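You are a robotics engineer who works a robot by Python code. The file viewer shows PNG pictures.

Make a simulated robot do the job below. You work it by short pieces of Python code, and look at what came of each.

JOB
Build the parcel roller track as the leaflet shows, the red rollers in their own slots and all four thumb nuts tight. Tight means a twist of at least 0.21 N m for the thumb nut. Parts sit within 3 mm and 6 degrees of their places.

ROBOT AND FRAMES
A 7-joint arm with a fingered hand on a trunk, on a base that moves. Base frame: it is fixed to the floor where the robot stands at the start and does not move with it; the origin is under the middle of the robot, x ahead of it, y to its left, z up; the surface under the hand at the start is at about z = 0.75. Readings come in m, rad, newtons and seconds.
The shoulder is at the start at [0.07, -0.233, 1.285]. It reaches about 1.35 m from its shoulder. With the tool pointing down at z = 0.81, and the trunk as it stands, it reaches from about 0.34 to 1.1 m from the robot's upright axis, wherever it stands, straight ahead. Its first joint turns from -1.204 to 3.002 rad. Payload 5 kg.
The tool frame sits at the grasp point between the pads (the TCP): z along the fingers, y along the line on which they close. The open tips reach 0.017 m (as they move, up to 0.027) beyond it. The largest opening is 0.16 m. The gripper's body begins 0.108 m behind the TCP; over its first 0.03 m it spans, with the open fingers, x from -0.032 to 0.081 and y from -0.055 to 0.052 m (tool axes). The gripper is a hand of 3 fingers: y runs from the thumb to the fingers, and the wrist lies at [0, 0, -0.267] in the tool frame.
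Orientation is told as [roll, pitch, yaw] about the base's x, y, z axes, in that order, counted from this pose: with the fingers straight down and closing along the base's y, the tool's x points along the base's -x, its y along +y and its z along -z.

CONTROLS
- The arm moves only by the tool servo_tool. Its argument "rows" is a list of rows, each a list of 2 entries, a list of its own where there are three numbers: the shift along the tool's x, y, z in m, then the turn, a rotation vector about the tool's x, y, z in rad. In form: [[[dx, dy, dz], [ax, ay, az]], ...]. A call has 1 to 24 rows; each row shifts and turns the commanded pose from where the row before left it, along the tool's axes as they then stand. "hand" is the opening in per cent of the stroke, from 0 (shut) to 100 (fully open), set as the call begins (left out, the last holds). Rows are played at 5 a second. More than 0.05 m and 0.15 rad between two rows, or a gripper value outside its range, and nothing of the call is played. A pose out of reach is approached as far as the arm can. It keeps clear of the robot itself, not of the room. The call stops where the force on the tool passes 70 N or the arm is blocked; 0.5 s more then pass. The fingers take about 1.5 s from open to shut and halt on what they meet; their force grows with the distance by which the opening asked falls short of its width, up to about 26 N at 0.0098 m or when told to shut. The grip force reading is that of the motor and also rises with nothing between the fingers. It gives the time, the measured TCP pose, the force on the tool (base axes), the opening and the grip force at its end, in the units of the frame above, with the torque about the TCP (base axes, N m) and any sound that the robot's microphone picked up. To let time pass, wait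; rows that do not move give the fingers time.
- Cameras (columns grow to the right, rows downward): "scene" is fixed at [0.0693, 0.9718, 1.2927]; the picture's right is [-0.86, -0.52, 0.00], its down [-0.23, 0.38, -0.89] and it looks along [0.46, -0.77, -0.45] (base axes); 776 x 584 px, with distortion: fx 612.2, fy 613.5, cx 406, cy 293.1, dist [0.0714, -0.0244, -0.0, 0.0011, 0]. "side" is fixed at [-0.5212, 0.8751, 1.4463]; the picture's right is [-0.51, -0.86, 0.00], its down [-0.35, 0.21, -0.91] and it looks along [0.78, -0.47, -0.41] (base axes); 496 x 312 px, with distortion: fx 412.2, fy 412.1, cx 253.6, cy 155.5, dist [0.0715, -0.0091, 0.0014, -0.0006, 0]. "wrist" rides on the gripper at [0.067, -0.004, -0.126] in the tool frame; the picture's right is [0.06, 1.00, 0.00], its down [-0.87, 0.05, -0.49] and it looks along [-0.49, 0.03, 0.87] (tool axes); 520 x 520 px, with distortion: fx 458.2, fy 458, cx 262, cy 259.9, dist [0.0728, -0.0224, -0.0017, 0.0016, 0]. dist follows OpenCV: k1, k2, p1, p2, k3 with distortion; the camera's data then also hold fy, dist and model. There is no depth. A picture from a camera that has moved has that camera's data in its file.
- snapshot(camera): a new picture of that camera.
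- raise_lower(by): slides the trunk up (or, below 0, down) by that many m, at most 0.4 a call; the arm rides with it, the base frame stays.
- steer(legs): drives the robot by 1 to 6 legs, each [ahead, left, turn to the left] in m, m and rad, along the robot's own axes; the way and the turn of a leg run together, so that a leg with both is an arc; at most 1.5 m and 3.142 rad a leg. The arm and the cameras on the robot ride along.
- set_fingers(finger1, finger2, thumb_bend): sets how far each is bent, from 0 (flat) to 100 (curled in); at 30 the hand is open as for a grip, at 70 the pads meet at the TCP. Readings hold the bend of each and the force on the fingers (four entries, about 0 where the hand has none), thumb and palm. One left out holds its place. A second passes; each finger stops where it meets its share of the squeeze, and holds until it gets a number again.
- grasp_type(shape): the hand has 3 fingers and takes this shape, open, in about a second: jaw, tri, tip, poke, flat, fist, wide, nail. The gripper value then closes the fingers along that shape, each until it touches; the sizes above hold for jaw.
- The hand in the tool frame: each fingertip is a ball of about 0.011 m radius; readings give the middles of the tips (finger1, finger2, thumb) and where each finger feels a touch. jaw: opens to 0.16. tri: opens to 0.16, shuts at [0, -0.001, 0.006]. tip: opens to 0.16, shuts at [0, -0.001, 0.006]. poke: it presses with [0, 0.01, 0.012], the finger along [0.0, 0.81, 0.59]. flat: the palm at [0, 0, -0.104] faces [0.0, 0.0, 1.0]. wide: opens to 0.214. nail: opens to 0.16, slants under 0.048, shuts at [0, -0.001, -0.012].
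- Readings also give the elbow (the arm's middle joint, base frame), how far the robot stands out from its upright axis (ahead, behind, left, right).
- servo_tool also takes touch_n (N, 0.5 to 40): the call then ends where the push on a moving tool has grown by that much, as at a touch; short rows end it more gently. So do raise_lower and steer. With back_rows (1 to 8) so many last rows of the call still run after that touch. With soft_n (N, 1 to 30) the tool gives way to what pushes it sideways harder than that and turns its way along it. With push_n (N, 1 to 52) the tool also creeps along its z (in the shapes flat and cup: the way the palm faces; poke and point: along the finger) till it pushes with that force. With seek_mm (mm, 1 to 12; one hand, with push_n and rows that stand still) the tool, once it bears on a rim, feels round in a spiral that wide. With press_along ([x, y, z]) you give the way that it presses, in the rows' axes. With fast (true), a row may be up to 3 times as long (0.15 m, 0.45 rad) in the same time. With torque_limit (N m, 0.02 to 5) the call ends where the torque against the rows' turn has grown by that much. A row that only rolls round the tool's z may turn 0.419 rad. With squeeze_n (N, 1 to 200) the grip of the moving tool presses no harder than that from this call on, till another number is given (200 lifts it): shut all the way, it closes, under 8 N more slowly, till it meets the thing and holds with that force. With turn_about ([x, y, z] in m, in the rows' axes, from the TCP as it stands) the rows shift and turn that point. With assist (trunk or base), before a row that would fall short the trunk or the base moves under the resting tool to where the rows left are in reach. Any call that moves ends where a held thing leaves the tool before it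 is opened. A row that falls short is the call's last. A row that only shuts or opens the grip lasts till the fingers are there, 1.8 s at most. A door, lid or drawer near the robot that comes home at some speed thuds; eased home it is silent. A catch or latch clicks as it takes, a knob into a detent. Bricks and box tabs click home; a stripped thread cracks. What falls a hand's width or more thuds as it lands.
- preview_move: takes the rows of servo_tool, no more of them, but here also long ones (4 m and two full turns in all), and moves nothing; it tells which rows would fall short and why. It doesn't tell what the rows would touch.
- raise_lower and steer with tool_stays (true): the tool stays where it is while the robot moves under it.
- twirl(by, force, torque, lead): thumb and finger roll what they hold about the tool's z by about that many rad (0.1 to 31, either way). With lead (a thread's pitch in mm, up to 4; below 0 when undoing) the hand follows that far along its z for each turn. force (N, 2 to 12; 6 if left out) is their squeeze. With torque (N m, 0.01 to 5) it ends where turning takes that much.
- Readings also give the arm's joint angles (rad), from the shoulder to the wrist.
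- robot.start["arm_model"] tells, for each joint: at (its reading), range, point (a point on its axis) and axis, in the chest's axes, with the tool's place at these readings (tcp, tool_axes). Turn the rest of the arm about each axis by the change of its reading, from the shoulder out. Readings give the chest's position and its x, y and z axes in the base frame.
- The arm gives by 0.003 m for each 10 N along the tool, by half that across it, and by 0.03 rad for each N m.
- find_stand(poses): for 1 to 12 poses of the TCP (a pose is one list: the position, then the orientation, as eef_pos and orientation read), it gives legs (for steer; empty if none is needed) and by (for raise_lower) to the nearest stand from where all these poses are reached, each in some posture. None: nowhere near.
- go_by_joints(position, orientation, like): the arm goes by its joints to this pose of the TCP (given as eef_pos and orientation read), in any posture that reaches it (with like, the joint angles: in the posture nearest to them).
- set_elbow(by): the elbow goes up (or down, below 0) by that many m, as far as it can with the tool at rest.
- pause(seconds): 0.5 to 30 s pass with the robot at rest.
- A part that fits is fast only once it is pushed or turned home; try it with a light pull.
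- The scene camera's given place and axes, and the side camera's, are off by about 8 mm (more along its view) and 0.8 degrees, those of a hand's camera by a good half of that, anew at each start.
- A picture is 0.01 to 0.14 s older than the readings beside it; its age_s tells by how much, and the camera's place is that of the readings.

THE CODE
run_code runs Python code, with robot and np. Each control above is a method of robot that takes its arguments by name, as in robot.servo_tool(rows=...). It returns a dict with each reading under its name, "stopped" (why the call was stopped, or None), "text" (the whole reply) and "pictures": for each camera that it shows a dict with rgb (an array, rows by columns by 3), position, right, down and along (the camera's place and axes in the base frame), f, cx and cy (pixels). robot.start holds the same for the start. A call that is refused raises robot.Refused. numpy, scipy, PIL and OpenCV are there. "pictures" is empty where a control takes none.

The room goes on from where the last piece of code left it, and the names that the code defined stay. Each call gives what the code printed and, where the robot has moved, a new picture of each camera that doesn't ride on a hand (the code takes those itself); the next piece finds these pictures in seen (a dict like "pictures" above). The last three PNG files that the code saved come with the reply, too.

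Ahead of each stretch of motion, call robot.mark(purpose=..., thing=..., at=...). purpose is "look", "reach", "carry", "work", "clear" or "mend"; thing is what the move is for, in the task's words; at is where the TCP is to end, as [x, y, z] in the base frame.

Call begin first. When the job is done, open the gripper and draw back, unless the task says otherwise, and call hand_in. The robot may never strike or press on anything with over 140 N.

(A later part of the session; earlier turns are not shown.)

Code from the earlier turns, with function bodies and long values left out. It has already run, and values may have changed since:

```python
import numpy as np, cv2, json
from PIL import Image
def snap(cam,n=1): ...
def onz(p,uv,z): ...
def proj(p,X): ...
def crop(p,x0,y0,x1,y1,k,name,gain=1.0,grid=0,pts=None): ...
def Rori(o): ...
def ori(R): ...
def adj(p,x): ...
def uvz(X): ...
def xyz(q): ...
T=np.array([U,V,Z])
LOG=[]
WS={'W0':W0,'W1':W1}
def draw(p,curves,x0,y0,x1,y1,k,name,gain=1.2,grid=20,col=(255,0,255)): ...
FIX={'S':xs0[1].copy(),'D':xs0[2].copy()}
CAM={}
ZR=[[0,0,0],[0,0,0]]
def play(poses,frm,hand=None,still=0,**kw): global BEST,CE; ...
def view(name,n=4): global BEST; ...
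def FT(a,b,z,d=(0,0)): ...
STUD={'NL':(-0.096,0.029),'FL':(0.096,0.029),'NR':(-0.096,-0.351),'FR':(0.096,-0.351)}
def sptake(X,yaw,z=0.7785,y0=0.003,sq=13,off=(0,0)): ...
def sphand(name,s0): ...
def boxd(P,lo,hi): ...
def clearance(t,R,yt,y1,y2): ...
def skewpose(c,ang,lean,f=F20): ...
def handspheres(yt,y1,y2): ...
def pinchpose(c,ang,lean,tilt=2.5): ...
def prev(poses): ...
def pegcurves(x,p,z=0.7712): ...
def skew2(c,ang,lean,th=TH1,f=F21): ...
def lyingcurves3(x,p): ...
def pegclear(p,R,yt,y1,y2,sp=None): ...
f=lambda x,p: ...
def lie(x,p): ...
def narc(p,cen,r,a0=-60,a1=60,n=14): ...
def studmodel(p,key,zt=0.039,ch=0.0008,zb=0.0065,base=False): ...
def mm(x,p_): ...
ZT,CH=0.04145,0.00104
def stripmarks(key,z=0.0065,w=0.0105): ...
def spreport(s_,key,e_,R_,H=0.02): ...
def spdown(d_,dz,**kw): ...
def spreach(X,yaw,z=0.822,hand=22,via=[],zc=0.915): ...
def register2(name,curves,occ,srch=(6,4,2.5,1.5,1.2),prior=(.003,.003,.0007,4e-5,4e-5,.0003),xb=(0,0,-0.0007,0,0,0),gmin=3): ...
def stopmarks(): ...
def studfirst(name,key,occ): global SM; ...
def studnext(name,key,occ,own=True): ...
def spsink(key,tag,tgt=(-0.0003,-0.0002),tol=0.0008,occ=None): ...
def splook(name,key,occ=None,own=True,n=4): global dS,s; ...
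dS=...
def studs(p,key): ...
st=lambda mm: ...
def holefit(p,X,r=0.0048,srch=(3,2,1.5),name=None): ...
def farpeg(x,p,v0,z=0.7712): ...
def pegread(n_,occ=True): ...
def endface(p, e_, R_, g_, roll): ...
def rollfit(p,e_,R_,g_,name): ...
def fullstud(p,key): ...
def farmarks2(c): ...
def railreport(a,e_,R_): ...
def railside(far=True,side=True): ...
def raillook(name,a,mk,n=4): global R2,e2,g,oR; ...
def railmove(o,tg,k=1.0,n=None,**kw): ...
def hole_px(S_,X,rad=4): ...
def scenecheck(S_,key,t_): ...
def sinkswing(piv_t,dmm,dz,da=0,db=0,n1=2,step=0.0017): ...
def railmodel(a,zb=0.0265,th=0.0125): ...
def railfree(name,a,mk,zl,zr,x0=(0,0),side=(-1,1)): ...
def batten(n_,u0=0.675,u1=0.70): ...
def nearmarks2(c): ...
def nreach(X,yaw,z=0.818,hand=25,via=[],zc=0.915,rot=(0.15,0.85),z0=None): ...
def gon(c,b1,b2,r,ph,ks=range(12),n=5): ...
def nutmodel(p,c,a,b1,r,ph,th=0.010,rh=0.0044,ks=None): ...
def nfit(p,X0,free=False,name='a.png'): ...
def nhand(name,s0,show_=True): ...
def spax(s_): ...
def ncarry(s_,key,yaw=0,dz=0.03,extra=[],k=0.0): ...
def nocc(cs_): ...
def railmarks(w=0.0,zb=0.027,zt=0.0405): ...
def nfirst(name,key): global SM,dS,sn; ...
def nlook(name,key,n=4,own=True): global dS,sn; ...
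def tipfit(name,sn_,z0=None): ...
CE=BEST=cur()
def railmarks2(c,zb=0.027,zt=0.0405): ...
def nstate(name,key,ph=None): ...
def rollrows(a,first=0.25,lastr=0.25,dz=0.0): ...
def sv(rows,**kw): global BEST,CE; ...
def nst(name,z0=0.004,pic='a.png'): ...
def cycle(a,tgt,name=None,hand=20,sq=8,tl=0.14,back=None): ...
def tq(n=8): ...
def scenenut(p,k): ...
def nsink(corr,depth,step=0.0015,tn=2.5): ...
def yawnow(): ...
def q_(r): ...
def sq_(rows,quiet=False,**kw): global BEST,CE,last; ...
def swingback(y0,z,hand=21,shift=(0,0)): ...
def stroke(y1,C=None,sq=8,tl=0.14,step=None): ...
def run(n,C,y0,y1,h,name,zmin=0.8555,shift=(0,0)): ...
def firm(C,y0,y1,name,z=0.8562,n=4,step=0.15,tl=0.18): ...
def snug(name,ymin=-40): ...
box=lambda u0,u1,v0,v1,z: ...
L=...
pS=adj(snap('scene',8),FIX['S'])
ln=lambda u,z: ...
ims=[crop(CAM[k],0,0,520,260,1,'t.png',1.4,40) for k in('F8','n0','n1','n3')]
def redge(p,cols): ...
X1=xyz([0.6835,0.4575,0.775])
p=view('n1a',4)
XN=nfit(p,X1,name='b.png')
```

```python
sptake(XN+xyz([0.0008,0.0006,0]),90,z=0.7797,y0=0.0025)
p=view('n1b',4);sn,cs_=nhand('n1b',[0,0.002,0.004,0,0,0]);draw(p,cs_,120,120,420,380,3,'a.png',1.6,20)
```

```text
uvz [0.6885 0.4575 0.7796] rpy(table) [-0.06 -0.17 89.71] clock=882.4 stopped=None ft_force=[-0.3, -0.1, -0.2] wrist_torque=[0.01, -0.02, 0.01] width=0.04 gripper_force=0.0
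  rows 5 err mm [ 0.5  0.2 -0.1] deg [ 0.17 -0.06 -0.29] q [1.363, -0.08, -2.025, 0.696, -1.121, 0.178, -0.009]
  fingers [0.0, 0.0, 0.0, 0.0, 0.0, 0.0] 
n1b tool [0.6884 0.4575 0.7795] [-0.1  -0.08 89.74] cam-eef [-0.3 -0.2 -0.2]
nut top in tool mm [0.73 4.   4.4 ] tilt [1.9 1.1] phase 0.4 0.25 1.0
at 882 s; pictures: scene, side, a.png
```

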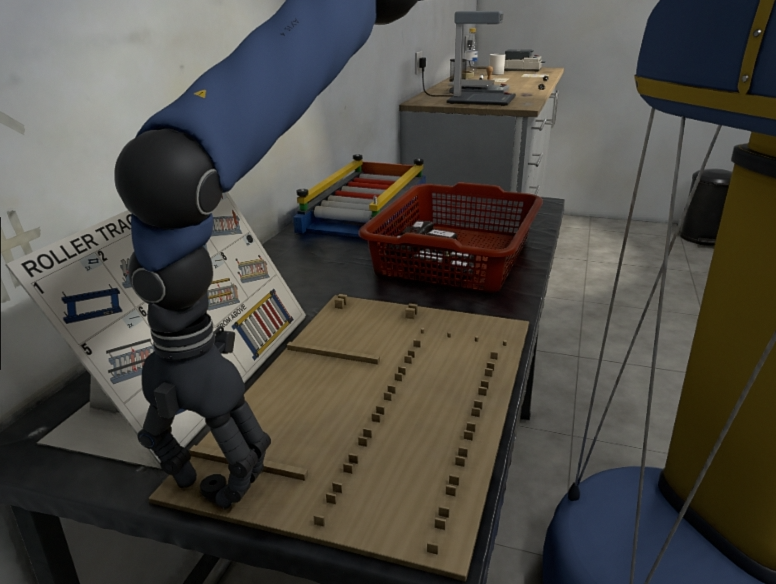

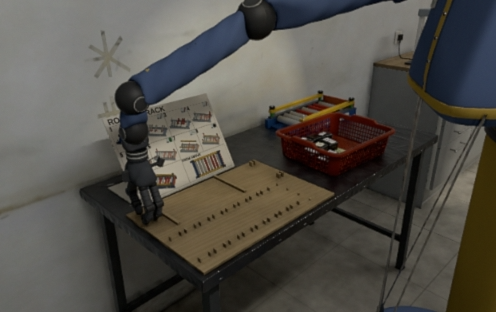

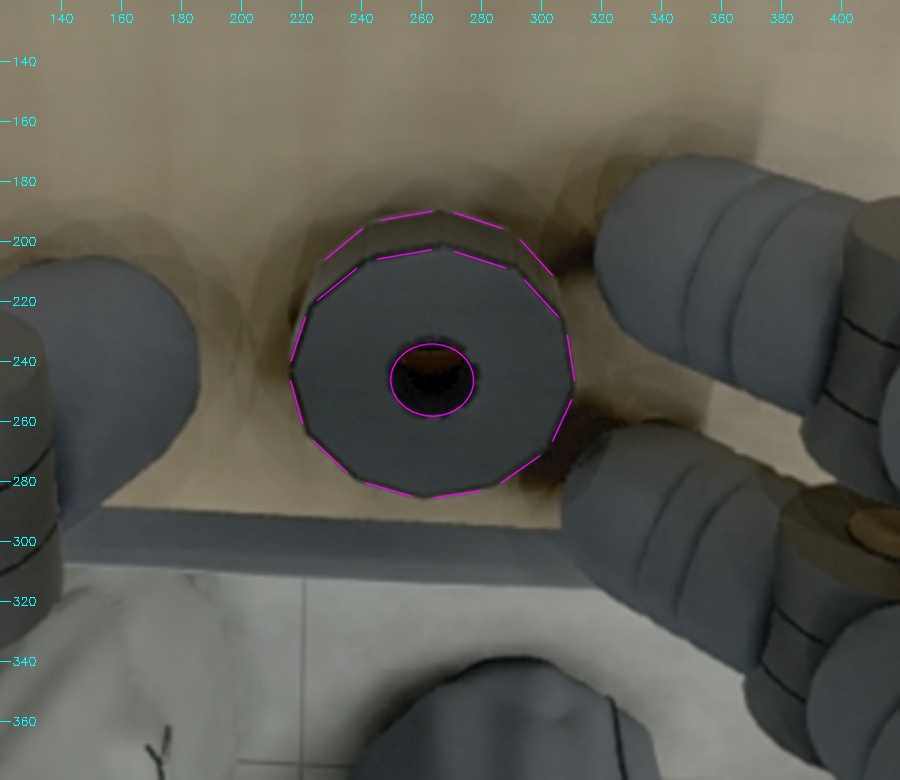

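```python
d_=BEST[1]@np.array([0.0004,0.0009,0.0007])
r=play([(BEST[0]+d_,BEST[1])],BEST,0,5,squeeze_n=7)
print(r['fingertips'],r.get('touch'))
p=view('n1c',4);sn,cs_=nhand('n1c',[0,0.003,0.004,0,0,0]);draw(p,cs_,150,150,360,330,5,'a.png',1.6,20)
```

```text
uvz [0.6878 0.4572 0.7781] rpy(table) [-0.06 -0.17 89.71] clock=883.9 stopped=None ft_force=[0.2, -0.2, 0.0] wrist_torque=[-0.01, -0.01, -0.02] width=0.0221 gripper_force=6.5
  rows 6 err mm [ 0.4  0.1 -0.7] deg [ 0.09  0.04 -0.03] q [1.361, -0.079, -2.025, 0.7, -1.121, 0.176, -0.007]
  fingers [2.3, 2.0, 0.0, 0.1, 4.4, 0.0] 
[[0.0148, 0.0202, 0.0049], [-0.0154, 0.0215, 0.006], [0.0006, -0.0237, 0.0038]] [[0.0115, 0.0129, 0.0061], [-0.0112, 0.0133, 0.0055], [-0.001, -0.0129, 0.0047]]
n1c tool [0.6876 0.4571 0.7781] [-0.08 -0.1  89.76] cam-eef [-0.5 -0.3 -0.1]
nut top in tool mm [0.62 1.88 2.55] tilt [0.7 0.3] phase 0.1 0.25 0.99
at 884 s; pictures: scene, side, a.png
```

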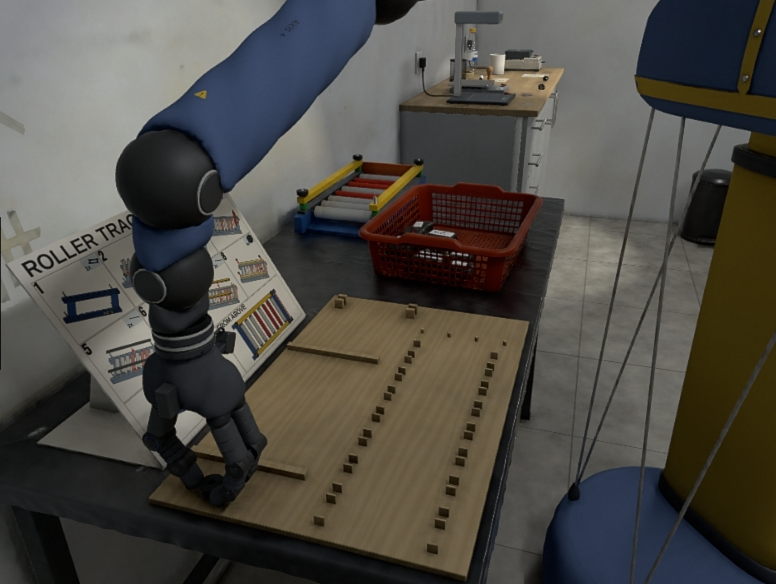

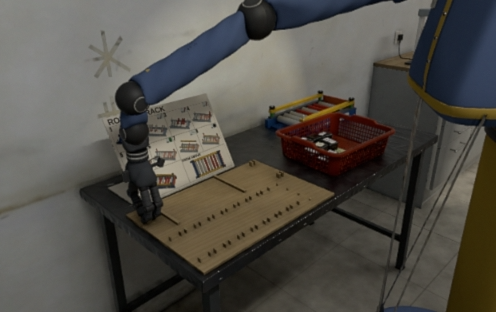

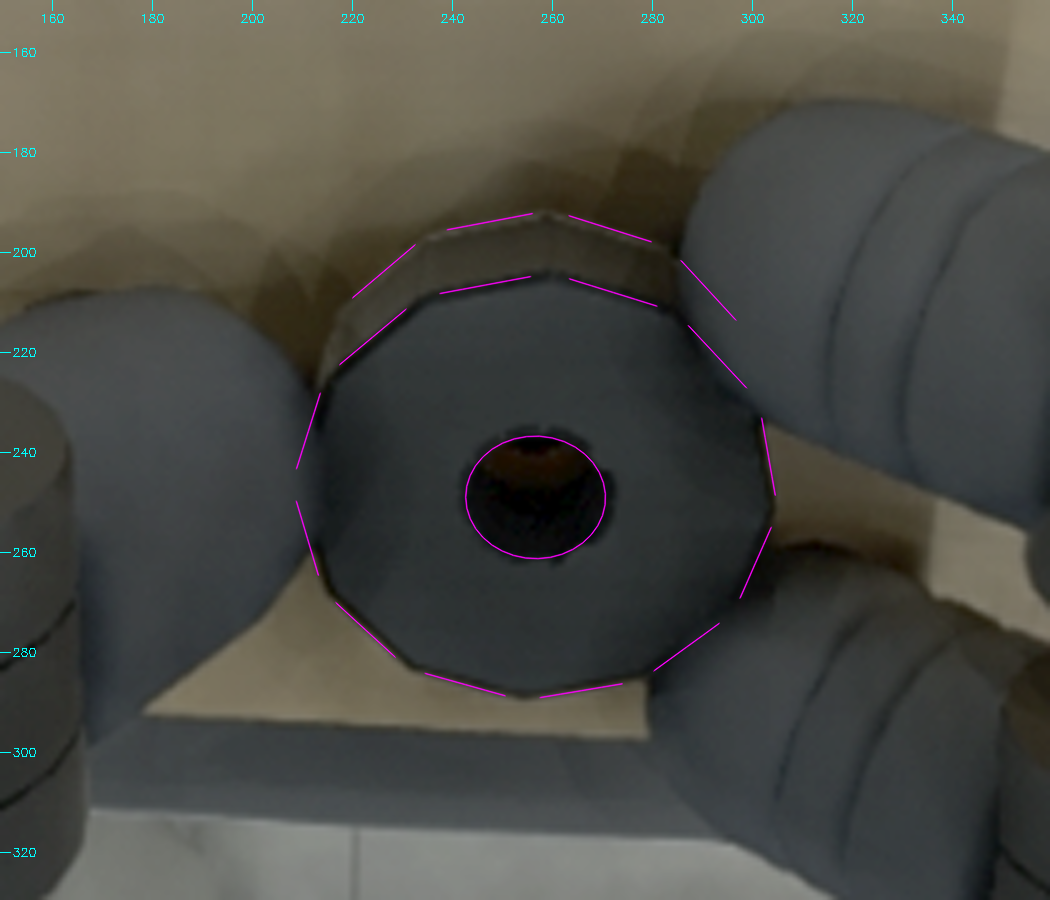

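```python
ncarry(sn,'NL',0,0.030)
p=view('n1d',4);print(last['fingertips'],last['text'].split('joints allow')[1][:50])
nfirst('n1d','NL')
```

```text
preview: every row is in reach
uvz [ 0.7881 -0.4219  0.9038] rpy(table) [-0.46 -0.11 -0.13] clock=889.8 stopped=None ft_force=[0.2, 0.3, -0.8] wrist_torque=[-0.02, -0.02, 0.02] width=0.0217 gripper_force=6.3
  rows 24 err mm [1.9 1.6 1. ] deg [-0.46 -0.11 -0.13] q [1.484, 1.607, -1.902, 1.998, -1.19, -0.178, 1.051]
  fingers [2.7, 2.8, 0.0, 0.1, 5.5, 0.0] 
n1d tool [ 0.7882 -0.4222  0.9036] [-0.45 -0.13 -0.11] cam-eef [ 0.  -0.8 -0.4]
[[0.0148, 0.0202, 0.0049], [-0.0156, 0.0201, 0.0063], [0.0006, -0.0237, 0.0038]]  a turn about the tool's z of: [1.92, -4.014]
trun
nut top in tool mm [-0.35  1.62  4.1 ] tilt [ 0.5 -0.5] phase -0.5 0.16 0.99
register: shift mm [-0.16 -0.62  0.73] rot deg [-0.001 -0.007  0.048] res 0.29 n 118
  marks 29
  bottom rel. stud tip mm [ 2.8  -0.04 29.94] tilt deg [-0.4 -0.9]
at 890 s; pictures: scene, side, a.png, b.png
```

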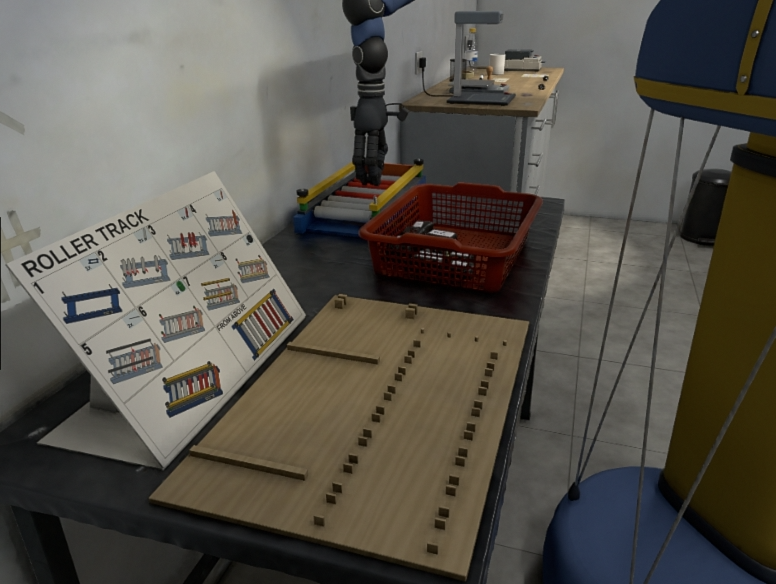

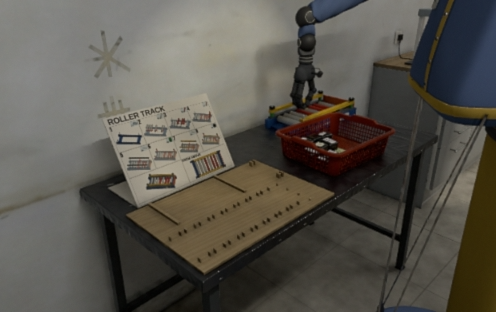

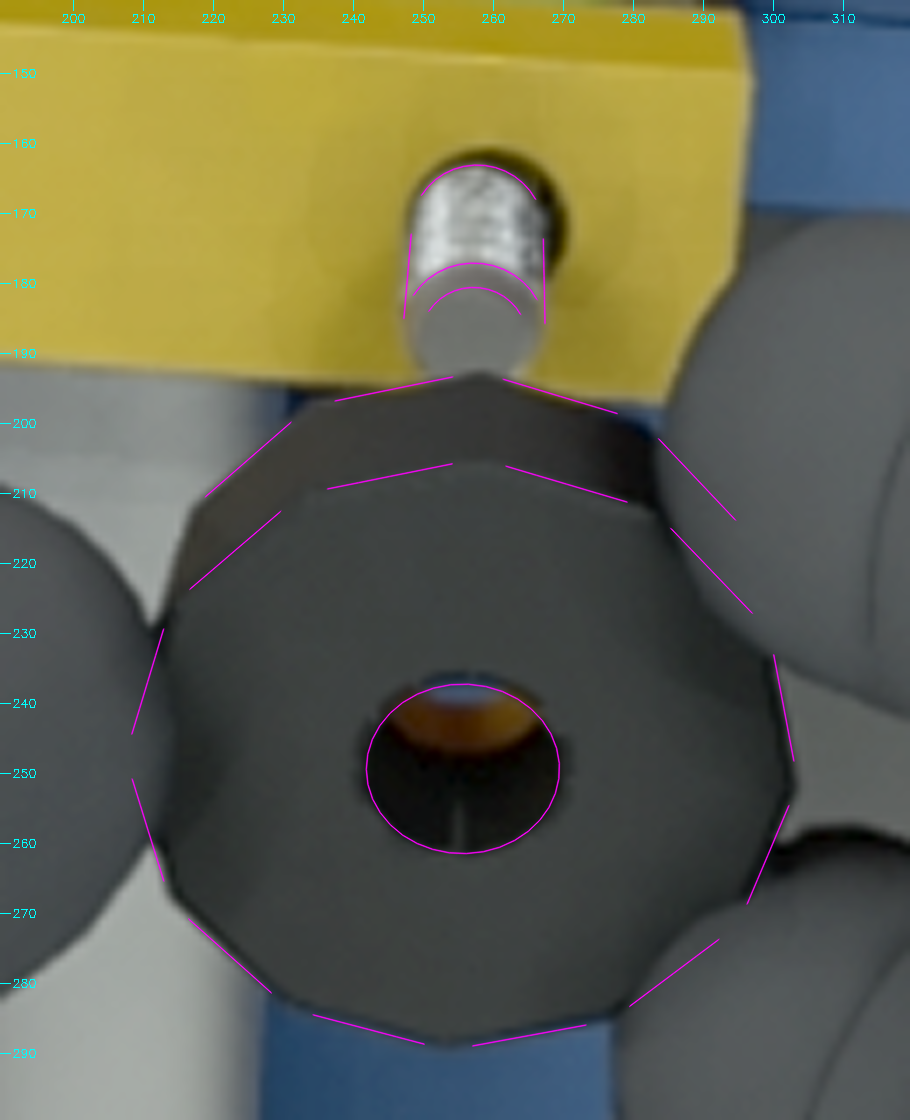

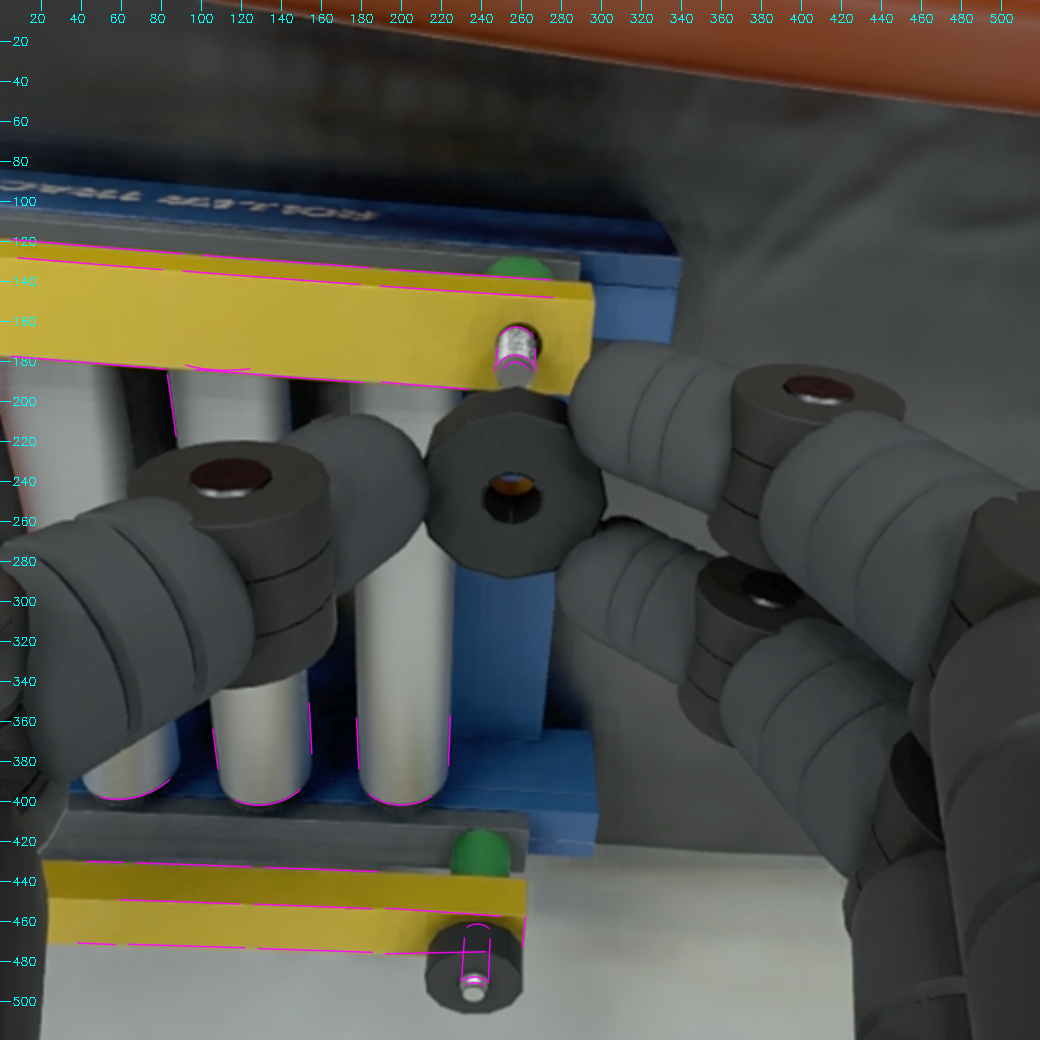

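```python
_studs=studs
def studs(p,key): return studmodel(p,key,ZT,CH)
nfirst('n1d','NL')
spdown(dS*[0.8,0.8,1],0.002);nlook('n1e','NL')
```

```text
nut top in tool mm [-0.36  1.62  4.12] tilt [ 0.5 -0.5] phase -0.4 0.15 0.99
register: shift mm [ 0.26 -0.61 -0.67] rot deg [-0.001  0.     0.   ] res 0.24 n 66
  marks 28
  bottom rel. stud tip mm [ 3.23 -0.04 28.53] tilt deg [-0.4 -1. ]
uvz [ 0.7884 -0.4233  0.8764] rpy(table) [-0.46 -0.11 -0.13] clock=891.0 stopped=None ft_force=[0.3, 1.1, 0.0] wrist_torque=[0.02, 0.03, 0.01] width=0.0217 gripper_force=7.1
  rows 4 err mm [ 2.8 -1.1 -0.7] deg [-0.    0.02 -0.02] q [1.442, 1.588, -1.923, 1.977, -1.129, -0.194, 1.04]
  fingers [2.7, 2.9, 0.0, 0.0, 5.4, 0.1] 
n1e tool [ 0.787  -0.4229  0.8764] [-0.47 -0.06 -0.14] cam-eef [-2.8  0.6  0.1]
nut top in tool mm [-0.51  1.62  4.4 ] tilt [ 0.2 -0.6] phase -0.3 0.15 0.99
register: shift mm [-0.79 -0.29  0.23] rot deg [-0.001 -0.005  0.032] res 0.11 n 326
  bottom rel. stud tip mm [ 1.26 -0.45  1.96] tilt deg [-0.1 -1.1]
  tool axis at tip height rel. stud mm [ 0.78 -1.82 12.17]
at 891 s; pictures: scene, side, a.png, b.png
```

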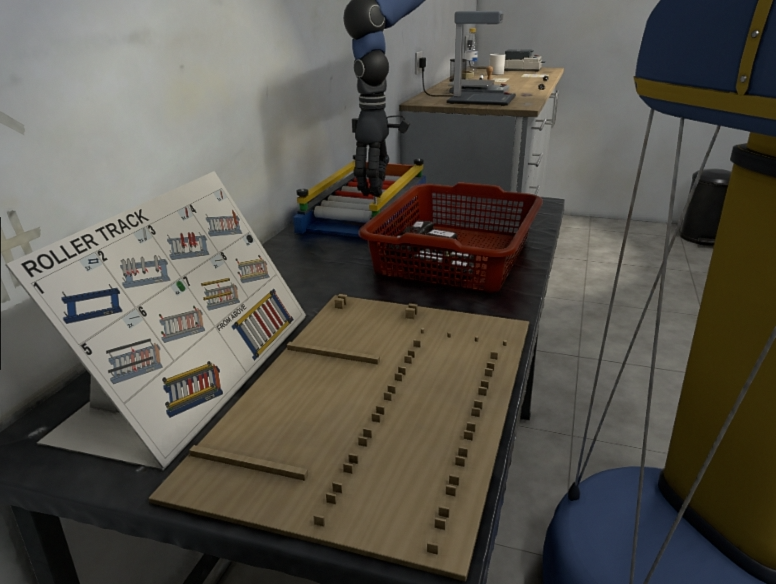

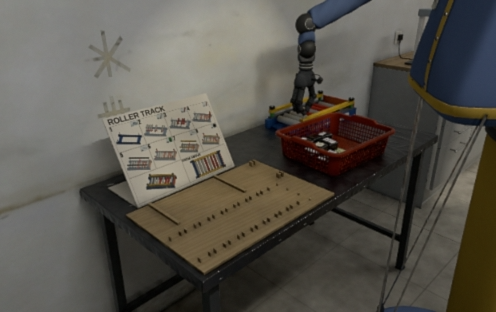

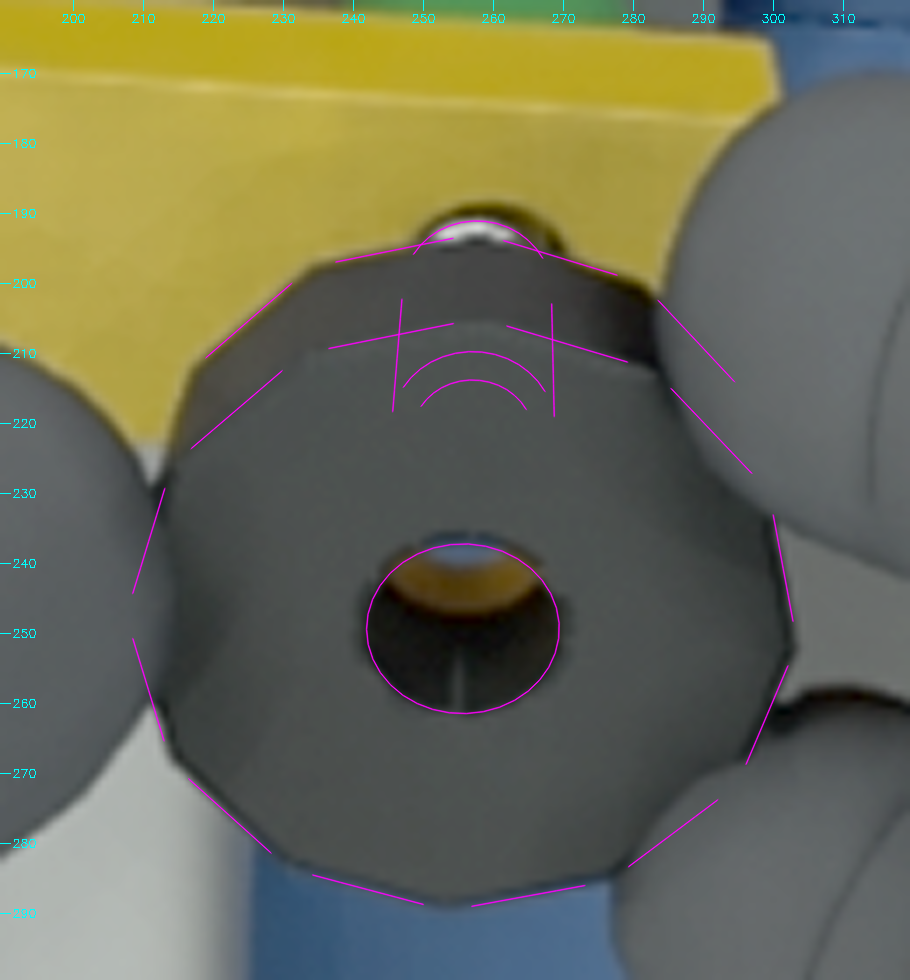

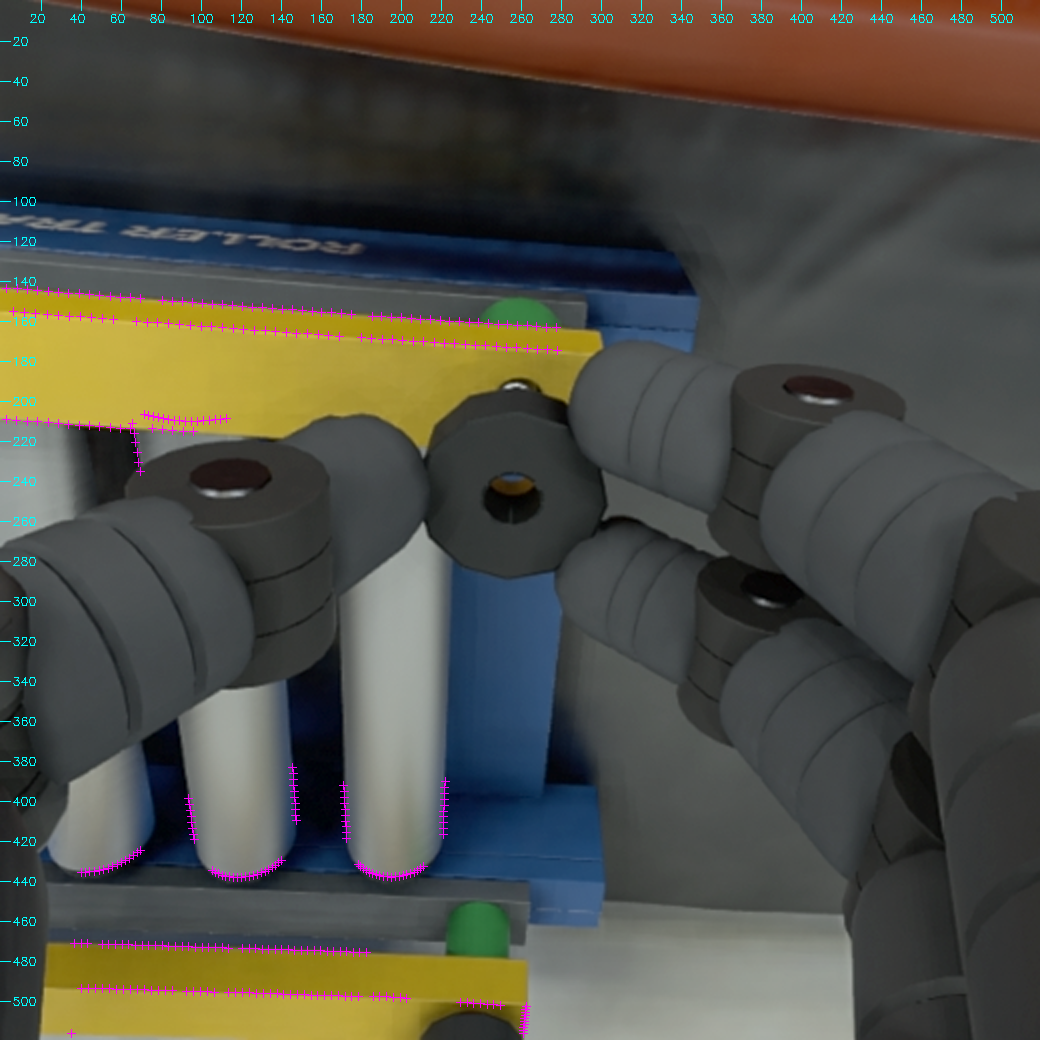

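```python
b=BEST[0].copy();Rb=BEST[1];cr=xyz([-0.0010,0.0004,0])
ps=[(b+cr+xyz([0,0,-0.0005]),Rb)]+[(b+cr+xyz([0,0,-0.0005-0.0015*(i+1)]),Rb) for i in range(12)]
r=play(ps,BEST,None,0,touch_n=2.5);nlook('n1f','NL')
```

```text
uvz [ 0.7853 -0.4239  0.8603] rpy(table) [-0.46 -0.11 -0.13] clock=894.2 stopped=stopped in row 13: the force on the tool changed by as much as was asked; the commanded pose now lies on the row's line, as far along as the tool got ft_force=[-1.7, 0.2, -0.1] wrist_torque=[0.02, 0.01, -0.01] width=0.0218 gripper_force=6.6
  rows 13 err mm [-0.8 -1.4  2.4] deg [ 0.02 -0.05  0.01] q [1.415, 1.576, -1.936, 1.963, -1.089, -0.202, 1.033]
  fingers [3.0, 3.7, 0.0, 0.0, 5.6, 0.0] 
n1f tool [ 0.7847 -0.4237  0.8604] [-0.47 -0.06 -0.12] cam-eef [-1.   0.3  0.3]
nut top in tool mm [-0.24  1.33  4.03] tilt [-0.3 -0.2] phase 0.7 0.14 0.98
register: shift mm [0.13 0.99 0.52] rot deg [-0.001 -0.006  0.008] res 0.12 n 234
  bottom rel. stud tip mm [ -0.24  -0.14 -13.37] tilt deg [ 0.3 -0.7]
  tool axis at tip height rel. stud mm [-0.57 -1.33 -3.54]
at 894 s; pictures: scene, side, a.png, b.png
```

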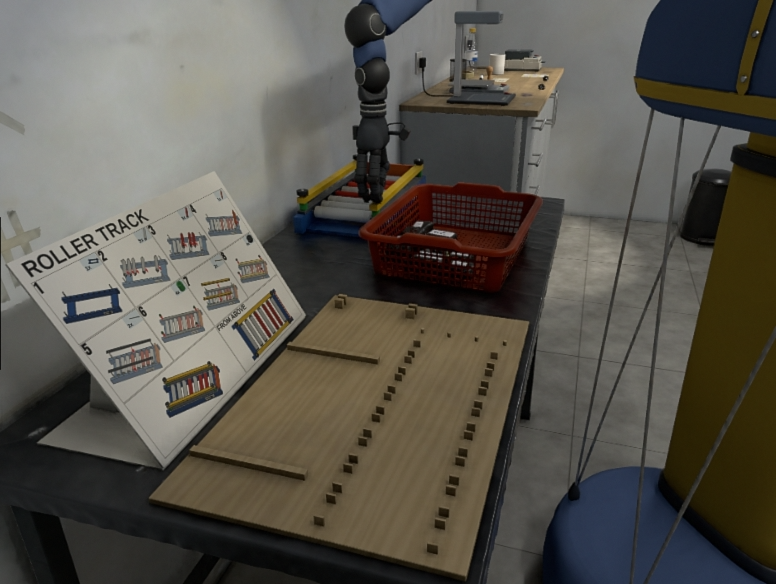

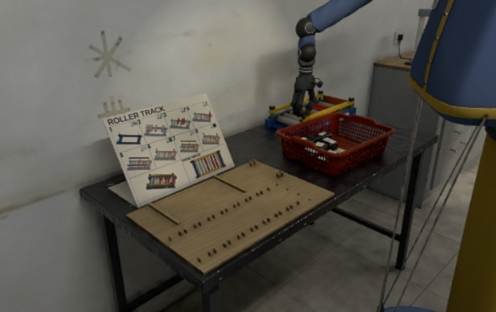

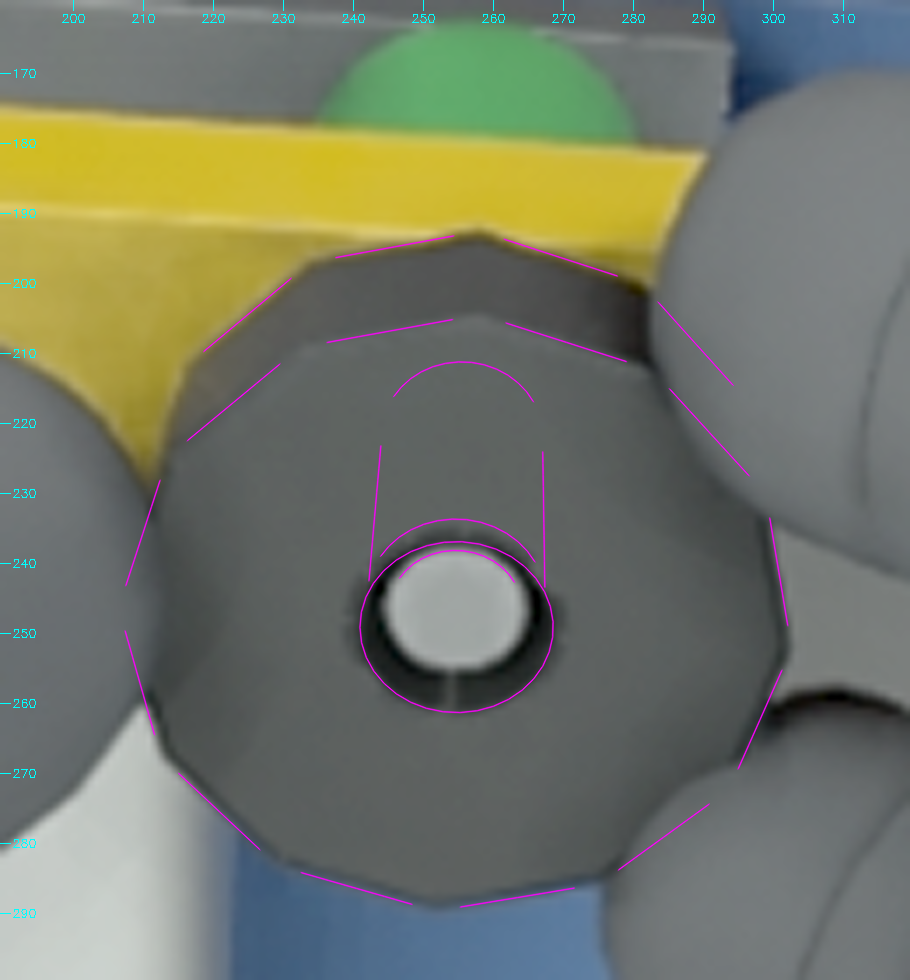

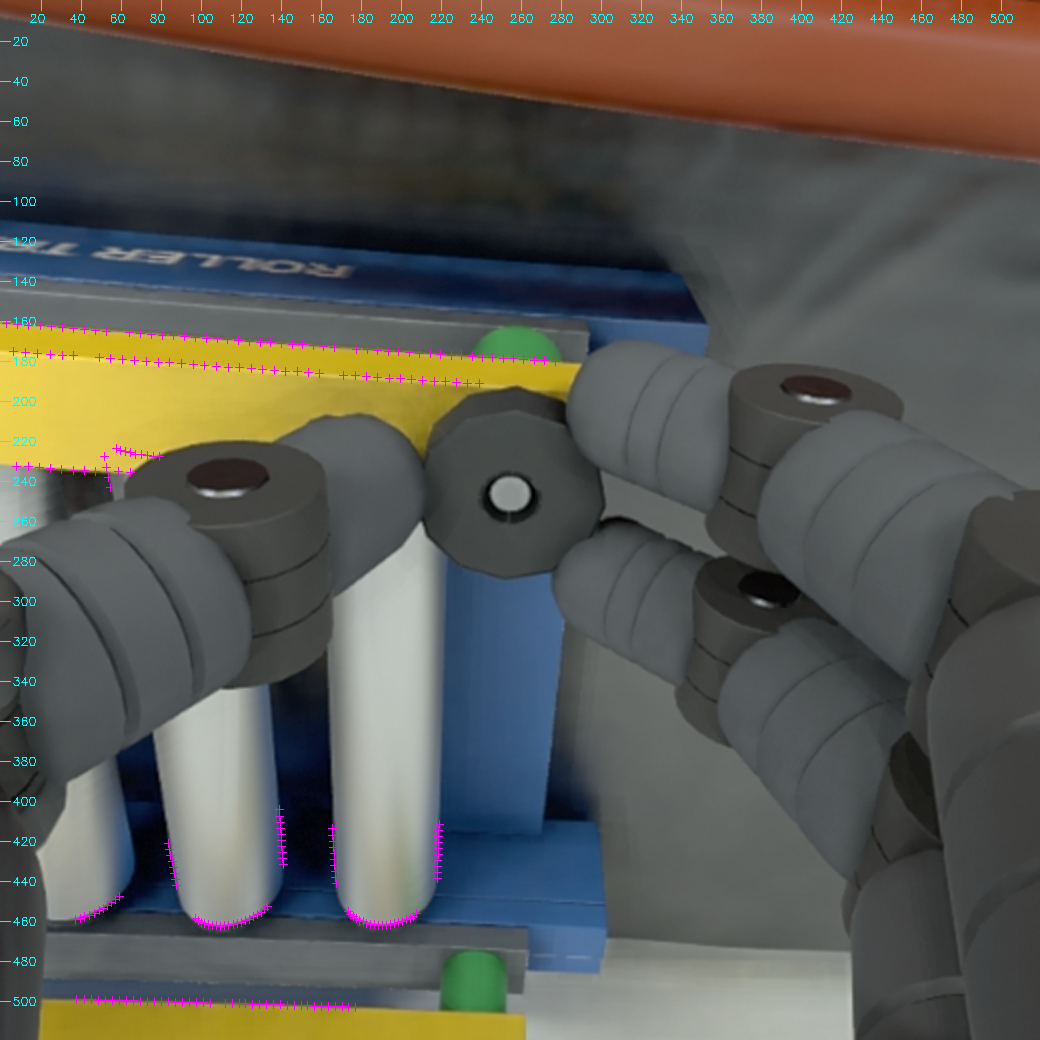

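```python
robot.mark(purpose='work',thing='black thumb nut',at=list(FT(*STUD['NL'],0.0615)))
a=np.radians(yawnow()+94)
r=sv([ZR]+[[[0,0,0],[0,0,a/11]]]*11,push_n=2.5,torque_limit=0.15,turn_about=[float(sn[0]),float(sn[1]),0.0])
view('n1g',4);x,h=nst('n1g');e_,R_=WS['n1g']['tool'];C=uvz(e_+R_@x[:3]);print(C)
crop(CAM['n1g'],0,0,520,520,2,'b.png',1.3)
pS=adj(snap('scene',8),FIX['S']);c=proj(pS,e_).round().astype(int)
draw(pS,[proj(pS,np.linspace(xyz([0.733,-0.37,0.848]),xyz([0.726,-0.47,0.848]),5))]+[[proj(pS,xyz([0.7295,-0.4215,0.848]))]],c[0]-40,c[1]-45,c[0]+45,c[1]+25,11,'c.png',1.5,10,col=(0,255,255))
```

```text
uvz [ 0.7835 -0.4207  0.8609] rpy(table) [  0.06  -0.11 -93.75] clock=897.0 stopped=None ft_force=[0.5, -1.4, 1.7] wrist_torque=[0.01, -0.02, 0.02] width=0.0212 gripper_force=6.9
   q [1.321, 1.574, -1.841, 1.967, -1.084, -0.201, 2.67] fingers [2.2, 4.3, 0.1, 0.1, 6.2, 0.1] [np.float64(20.5), np.float64(20.0), np.float64(-23.7)]  
n1g tool [ 0.7835 -0.4201  0.8609] [  0.07  -0.1  -93.79] cam-eef [-0.1  1.1 -0.1]
  n1g: nut top in tool [-0.57  1.79  3.8 ] phase -1.1 res 0.36; top over stud tip 1.41 side -0.13 res 0.12
[ 0.7852 -0.4208  0.8571]
at 897 s; pictures: scene, side, a.png, b.png, c.png
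```

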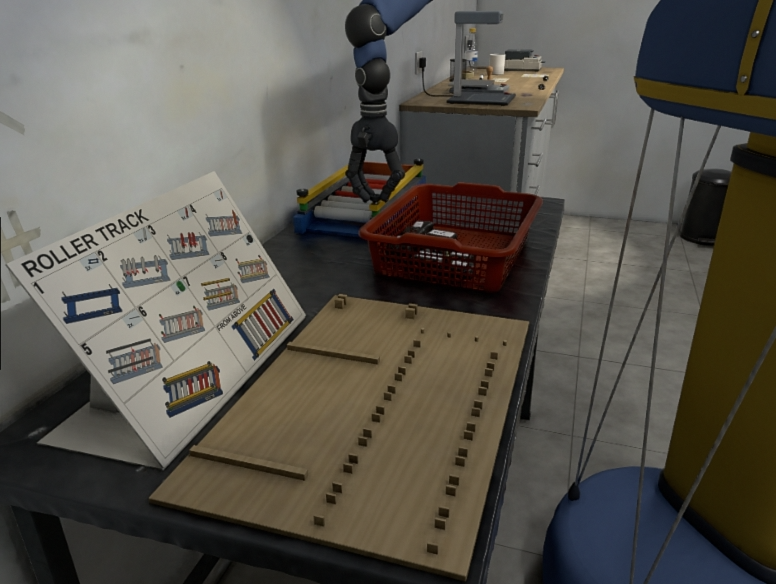

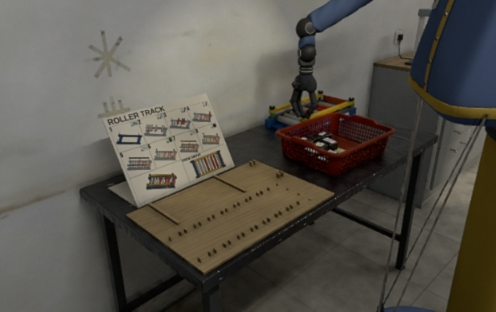

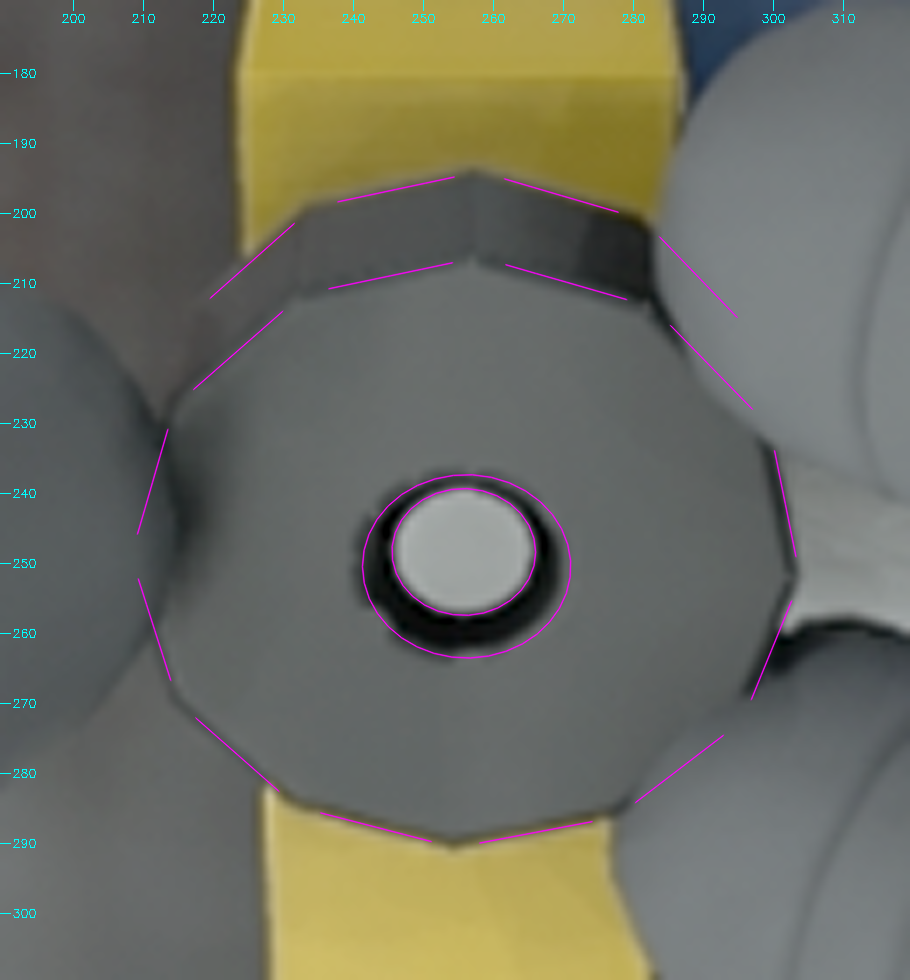

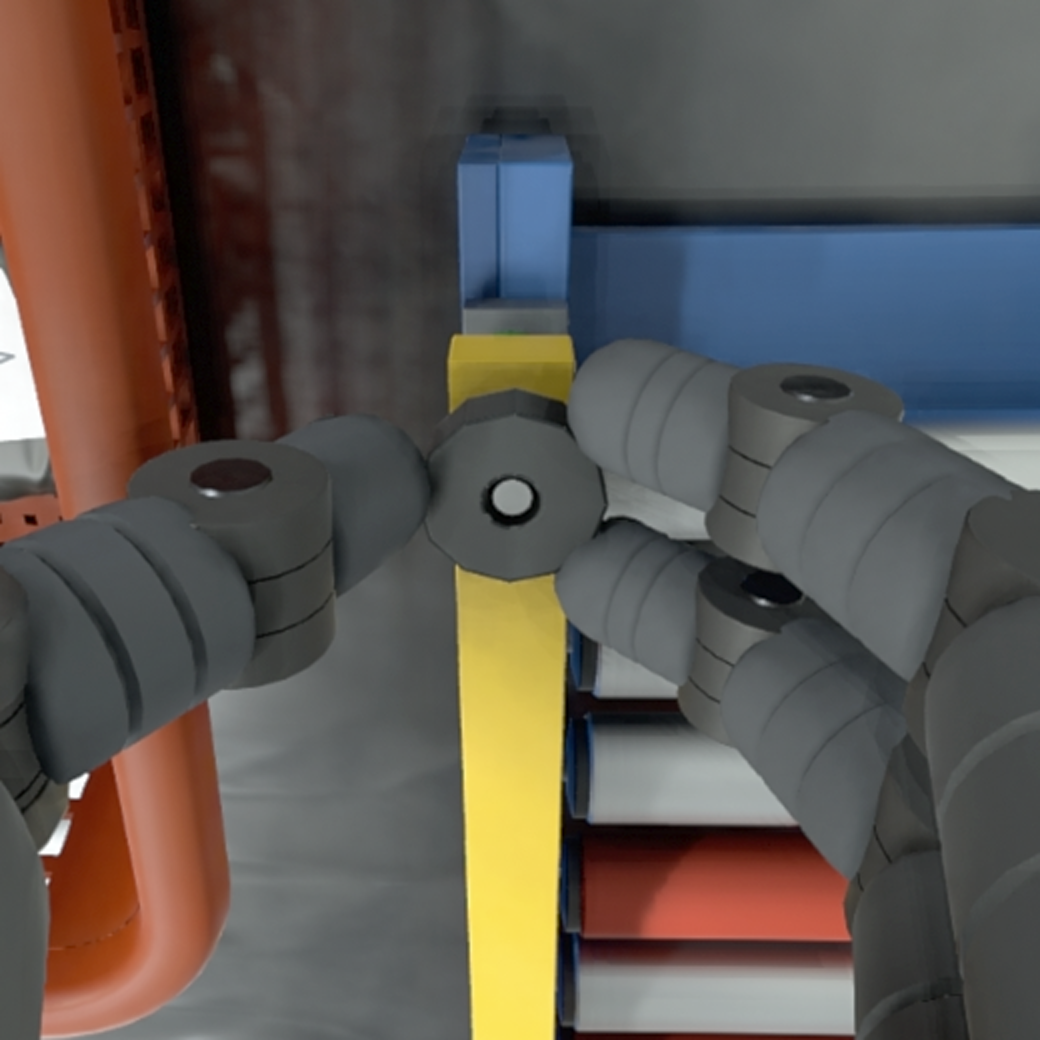

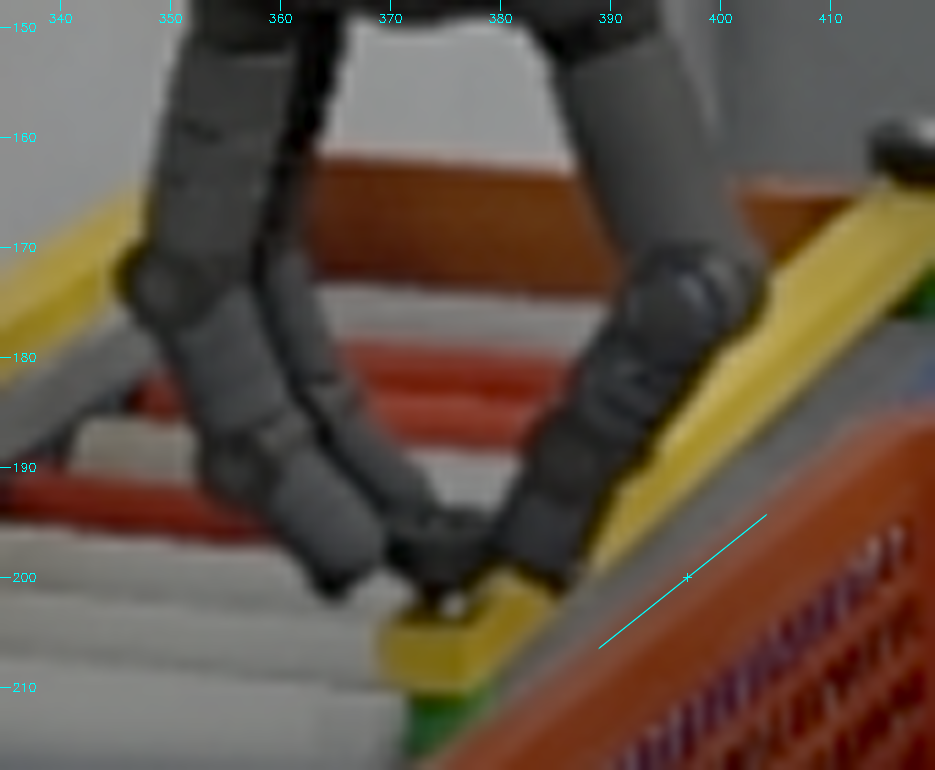

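```python
CF=(0.7852,-0.4212)
h=run(2,CF,172,-100,h,'n1h',zmin=0.8563,shift=(0.0014,-0.0004))
for l in LOG[-4:]:
    R_=Rori(l['orientation']);print(l['clock'],np.round(uvz(l['eef_pos']),4),round(np.degrees(ori(T@R_))[2],1),l['ft_force'],l['wrist_torque'][2],l['joint angles'])
```

```text
t903.9 uvz[ 0.7852 -0.4206  0.8579] yaw -100.2 F[1.8, 3.6, 0.4] Tz 0.02 ff[4.6, 4.2, 5.8] y[16.8, 15.4, -24.5]   
   t911.7 uvz[ 0.7854 -0.4215  0.8578] yaw -100.1 F[4.4, -1.4, -0.4] Tz 0.02 ff[3.3, 5.8, 4.3] y[17.7, 18.4, -24.1]   
n1h tool [ 0.7852 -0.4218  0.8574] [   0.39   -0.21 -100.13] cam-eef [-0.3 -0.7 -0.7]
  n1h: nut top in tool [-1.1   0.21  5.48] phase -3.8 res 0.38; top over stud tip -0.41 side 0.14 res 0.14
  nut centre [ 0.7853 -0.4229  0.852 ]
900.3 [ 0.7854 -0.4196  0.8581] 172.2 [0.0, 0.0, -0.5] 0.04 [1.086, 1.569, -1.611, 1.962, -1.084, -0.199, -1.972]
903.9 [ 0.7852 -0.4206  0.8579] -100.2 [1.8, 3.6, 0.4] 0.02 [0.892, 1.574, -1.421, 1.96, -1.073, -0.197, 2.779]
908.1 [ 0.7867 -0.4227  0.8596] 171.9 [0.2, 0.5, 0.2] 0.02 [0.735, 1.574, -1.262, 1.96, -1.082, -0.197, -1.972]
911.7 [ 0.7854 -0.4215  0.8578] -100.1 [4.4, -1.4, -0.4] 0.02 [0.609, 1.573, -1.138, 1.965, -1.079, -0.208, 2.782]
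at 912 s; pictures: scene, side, a.png
```

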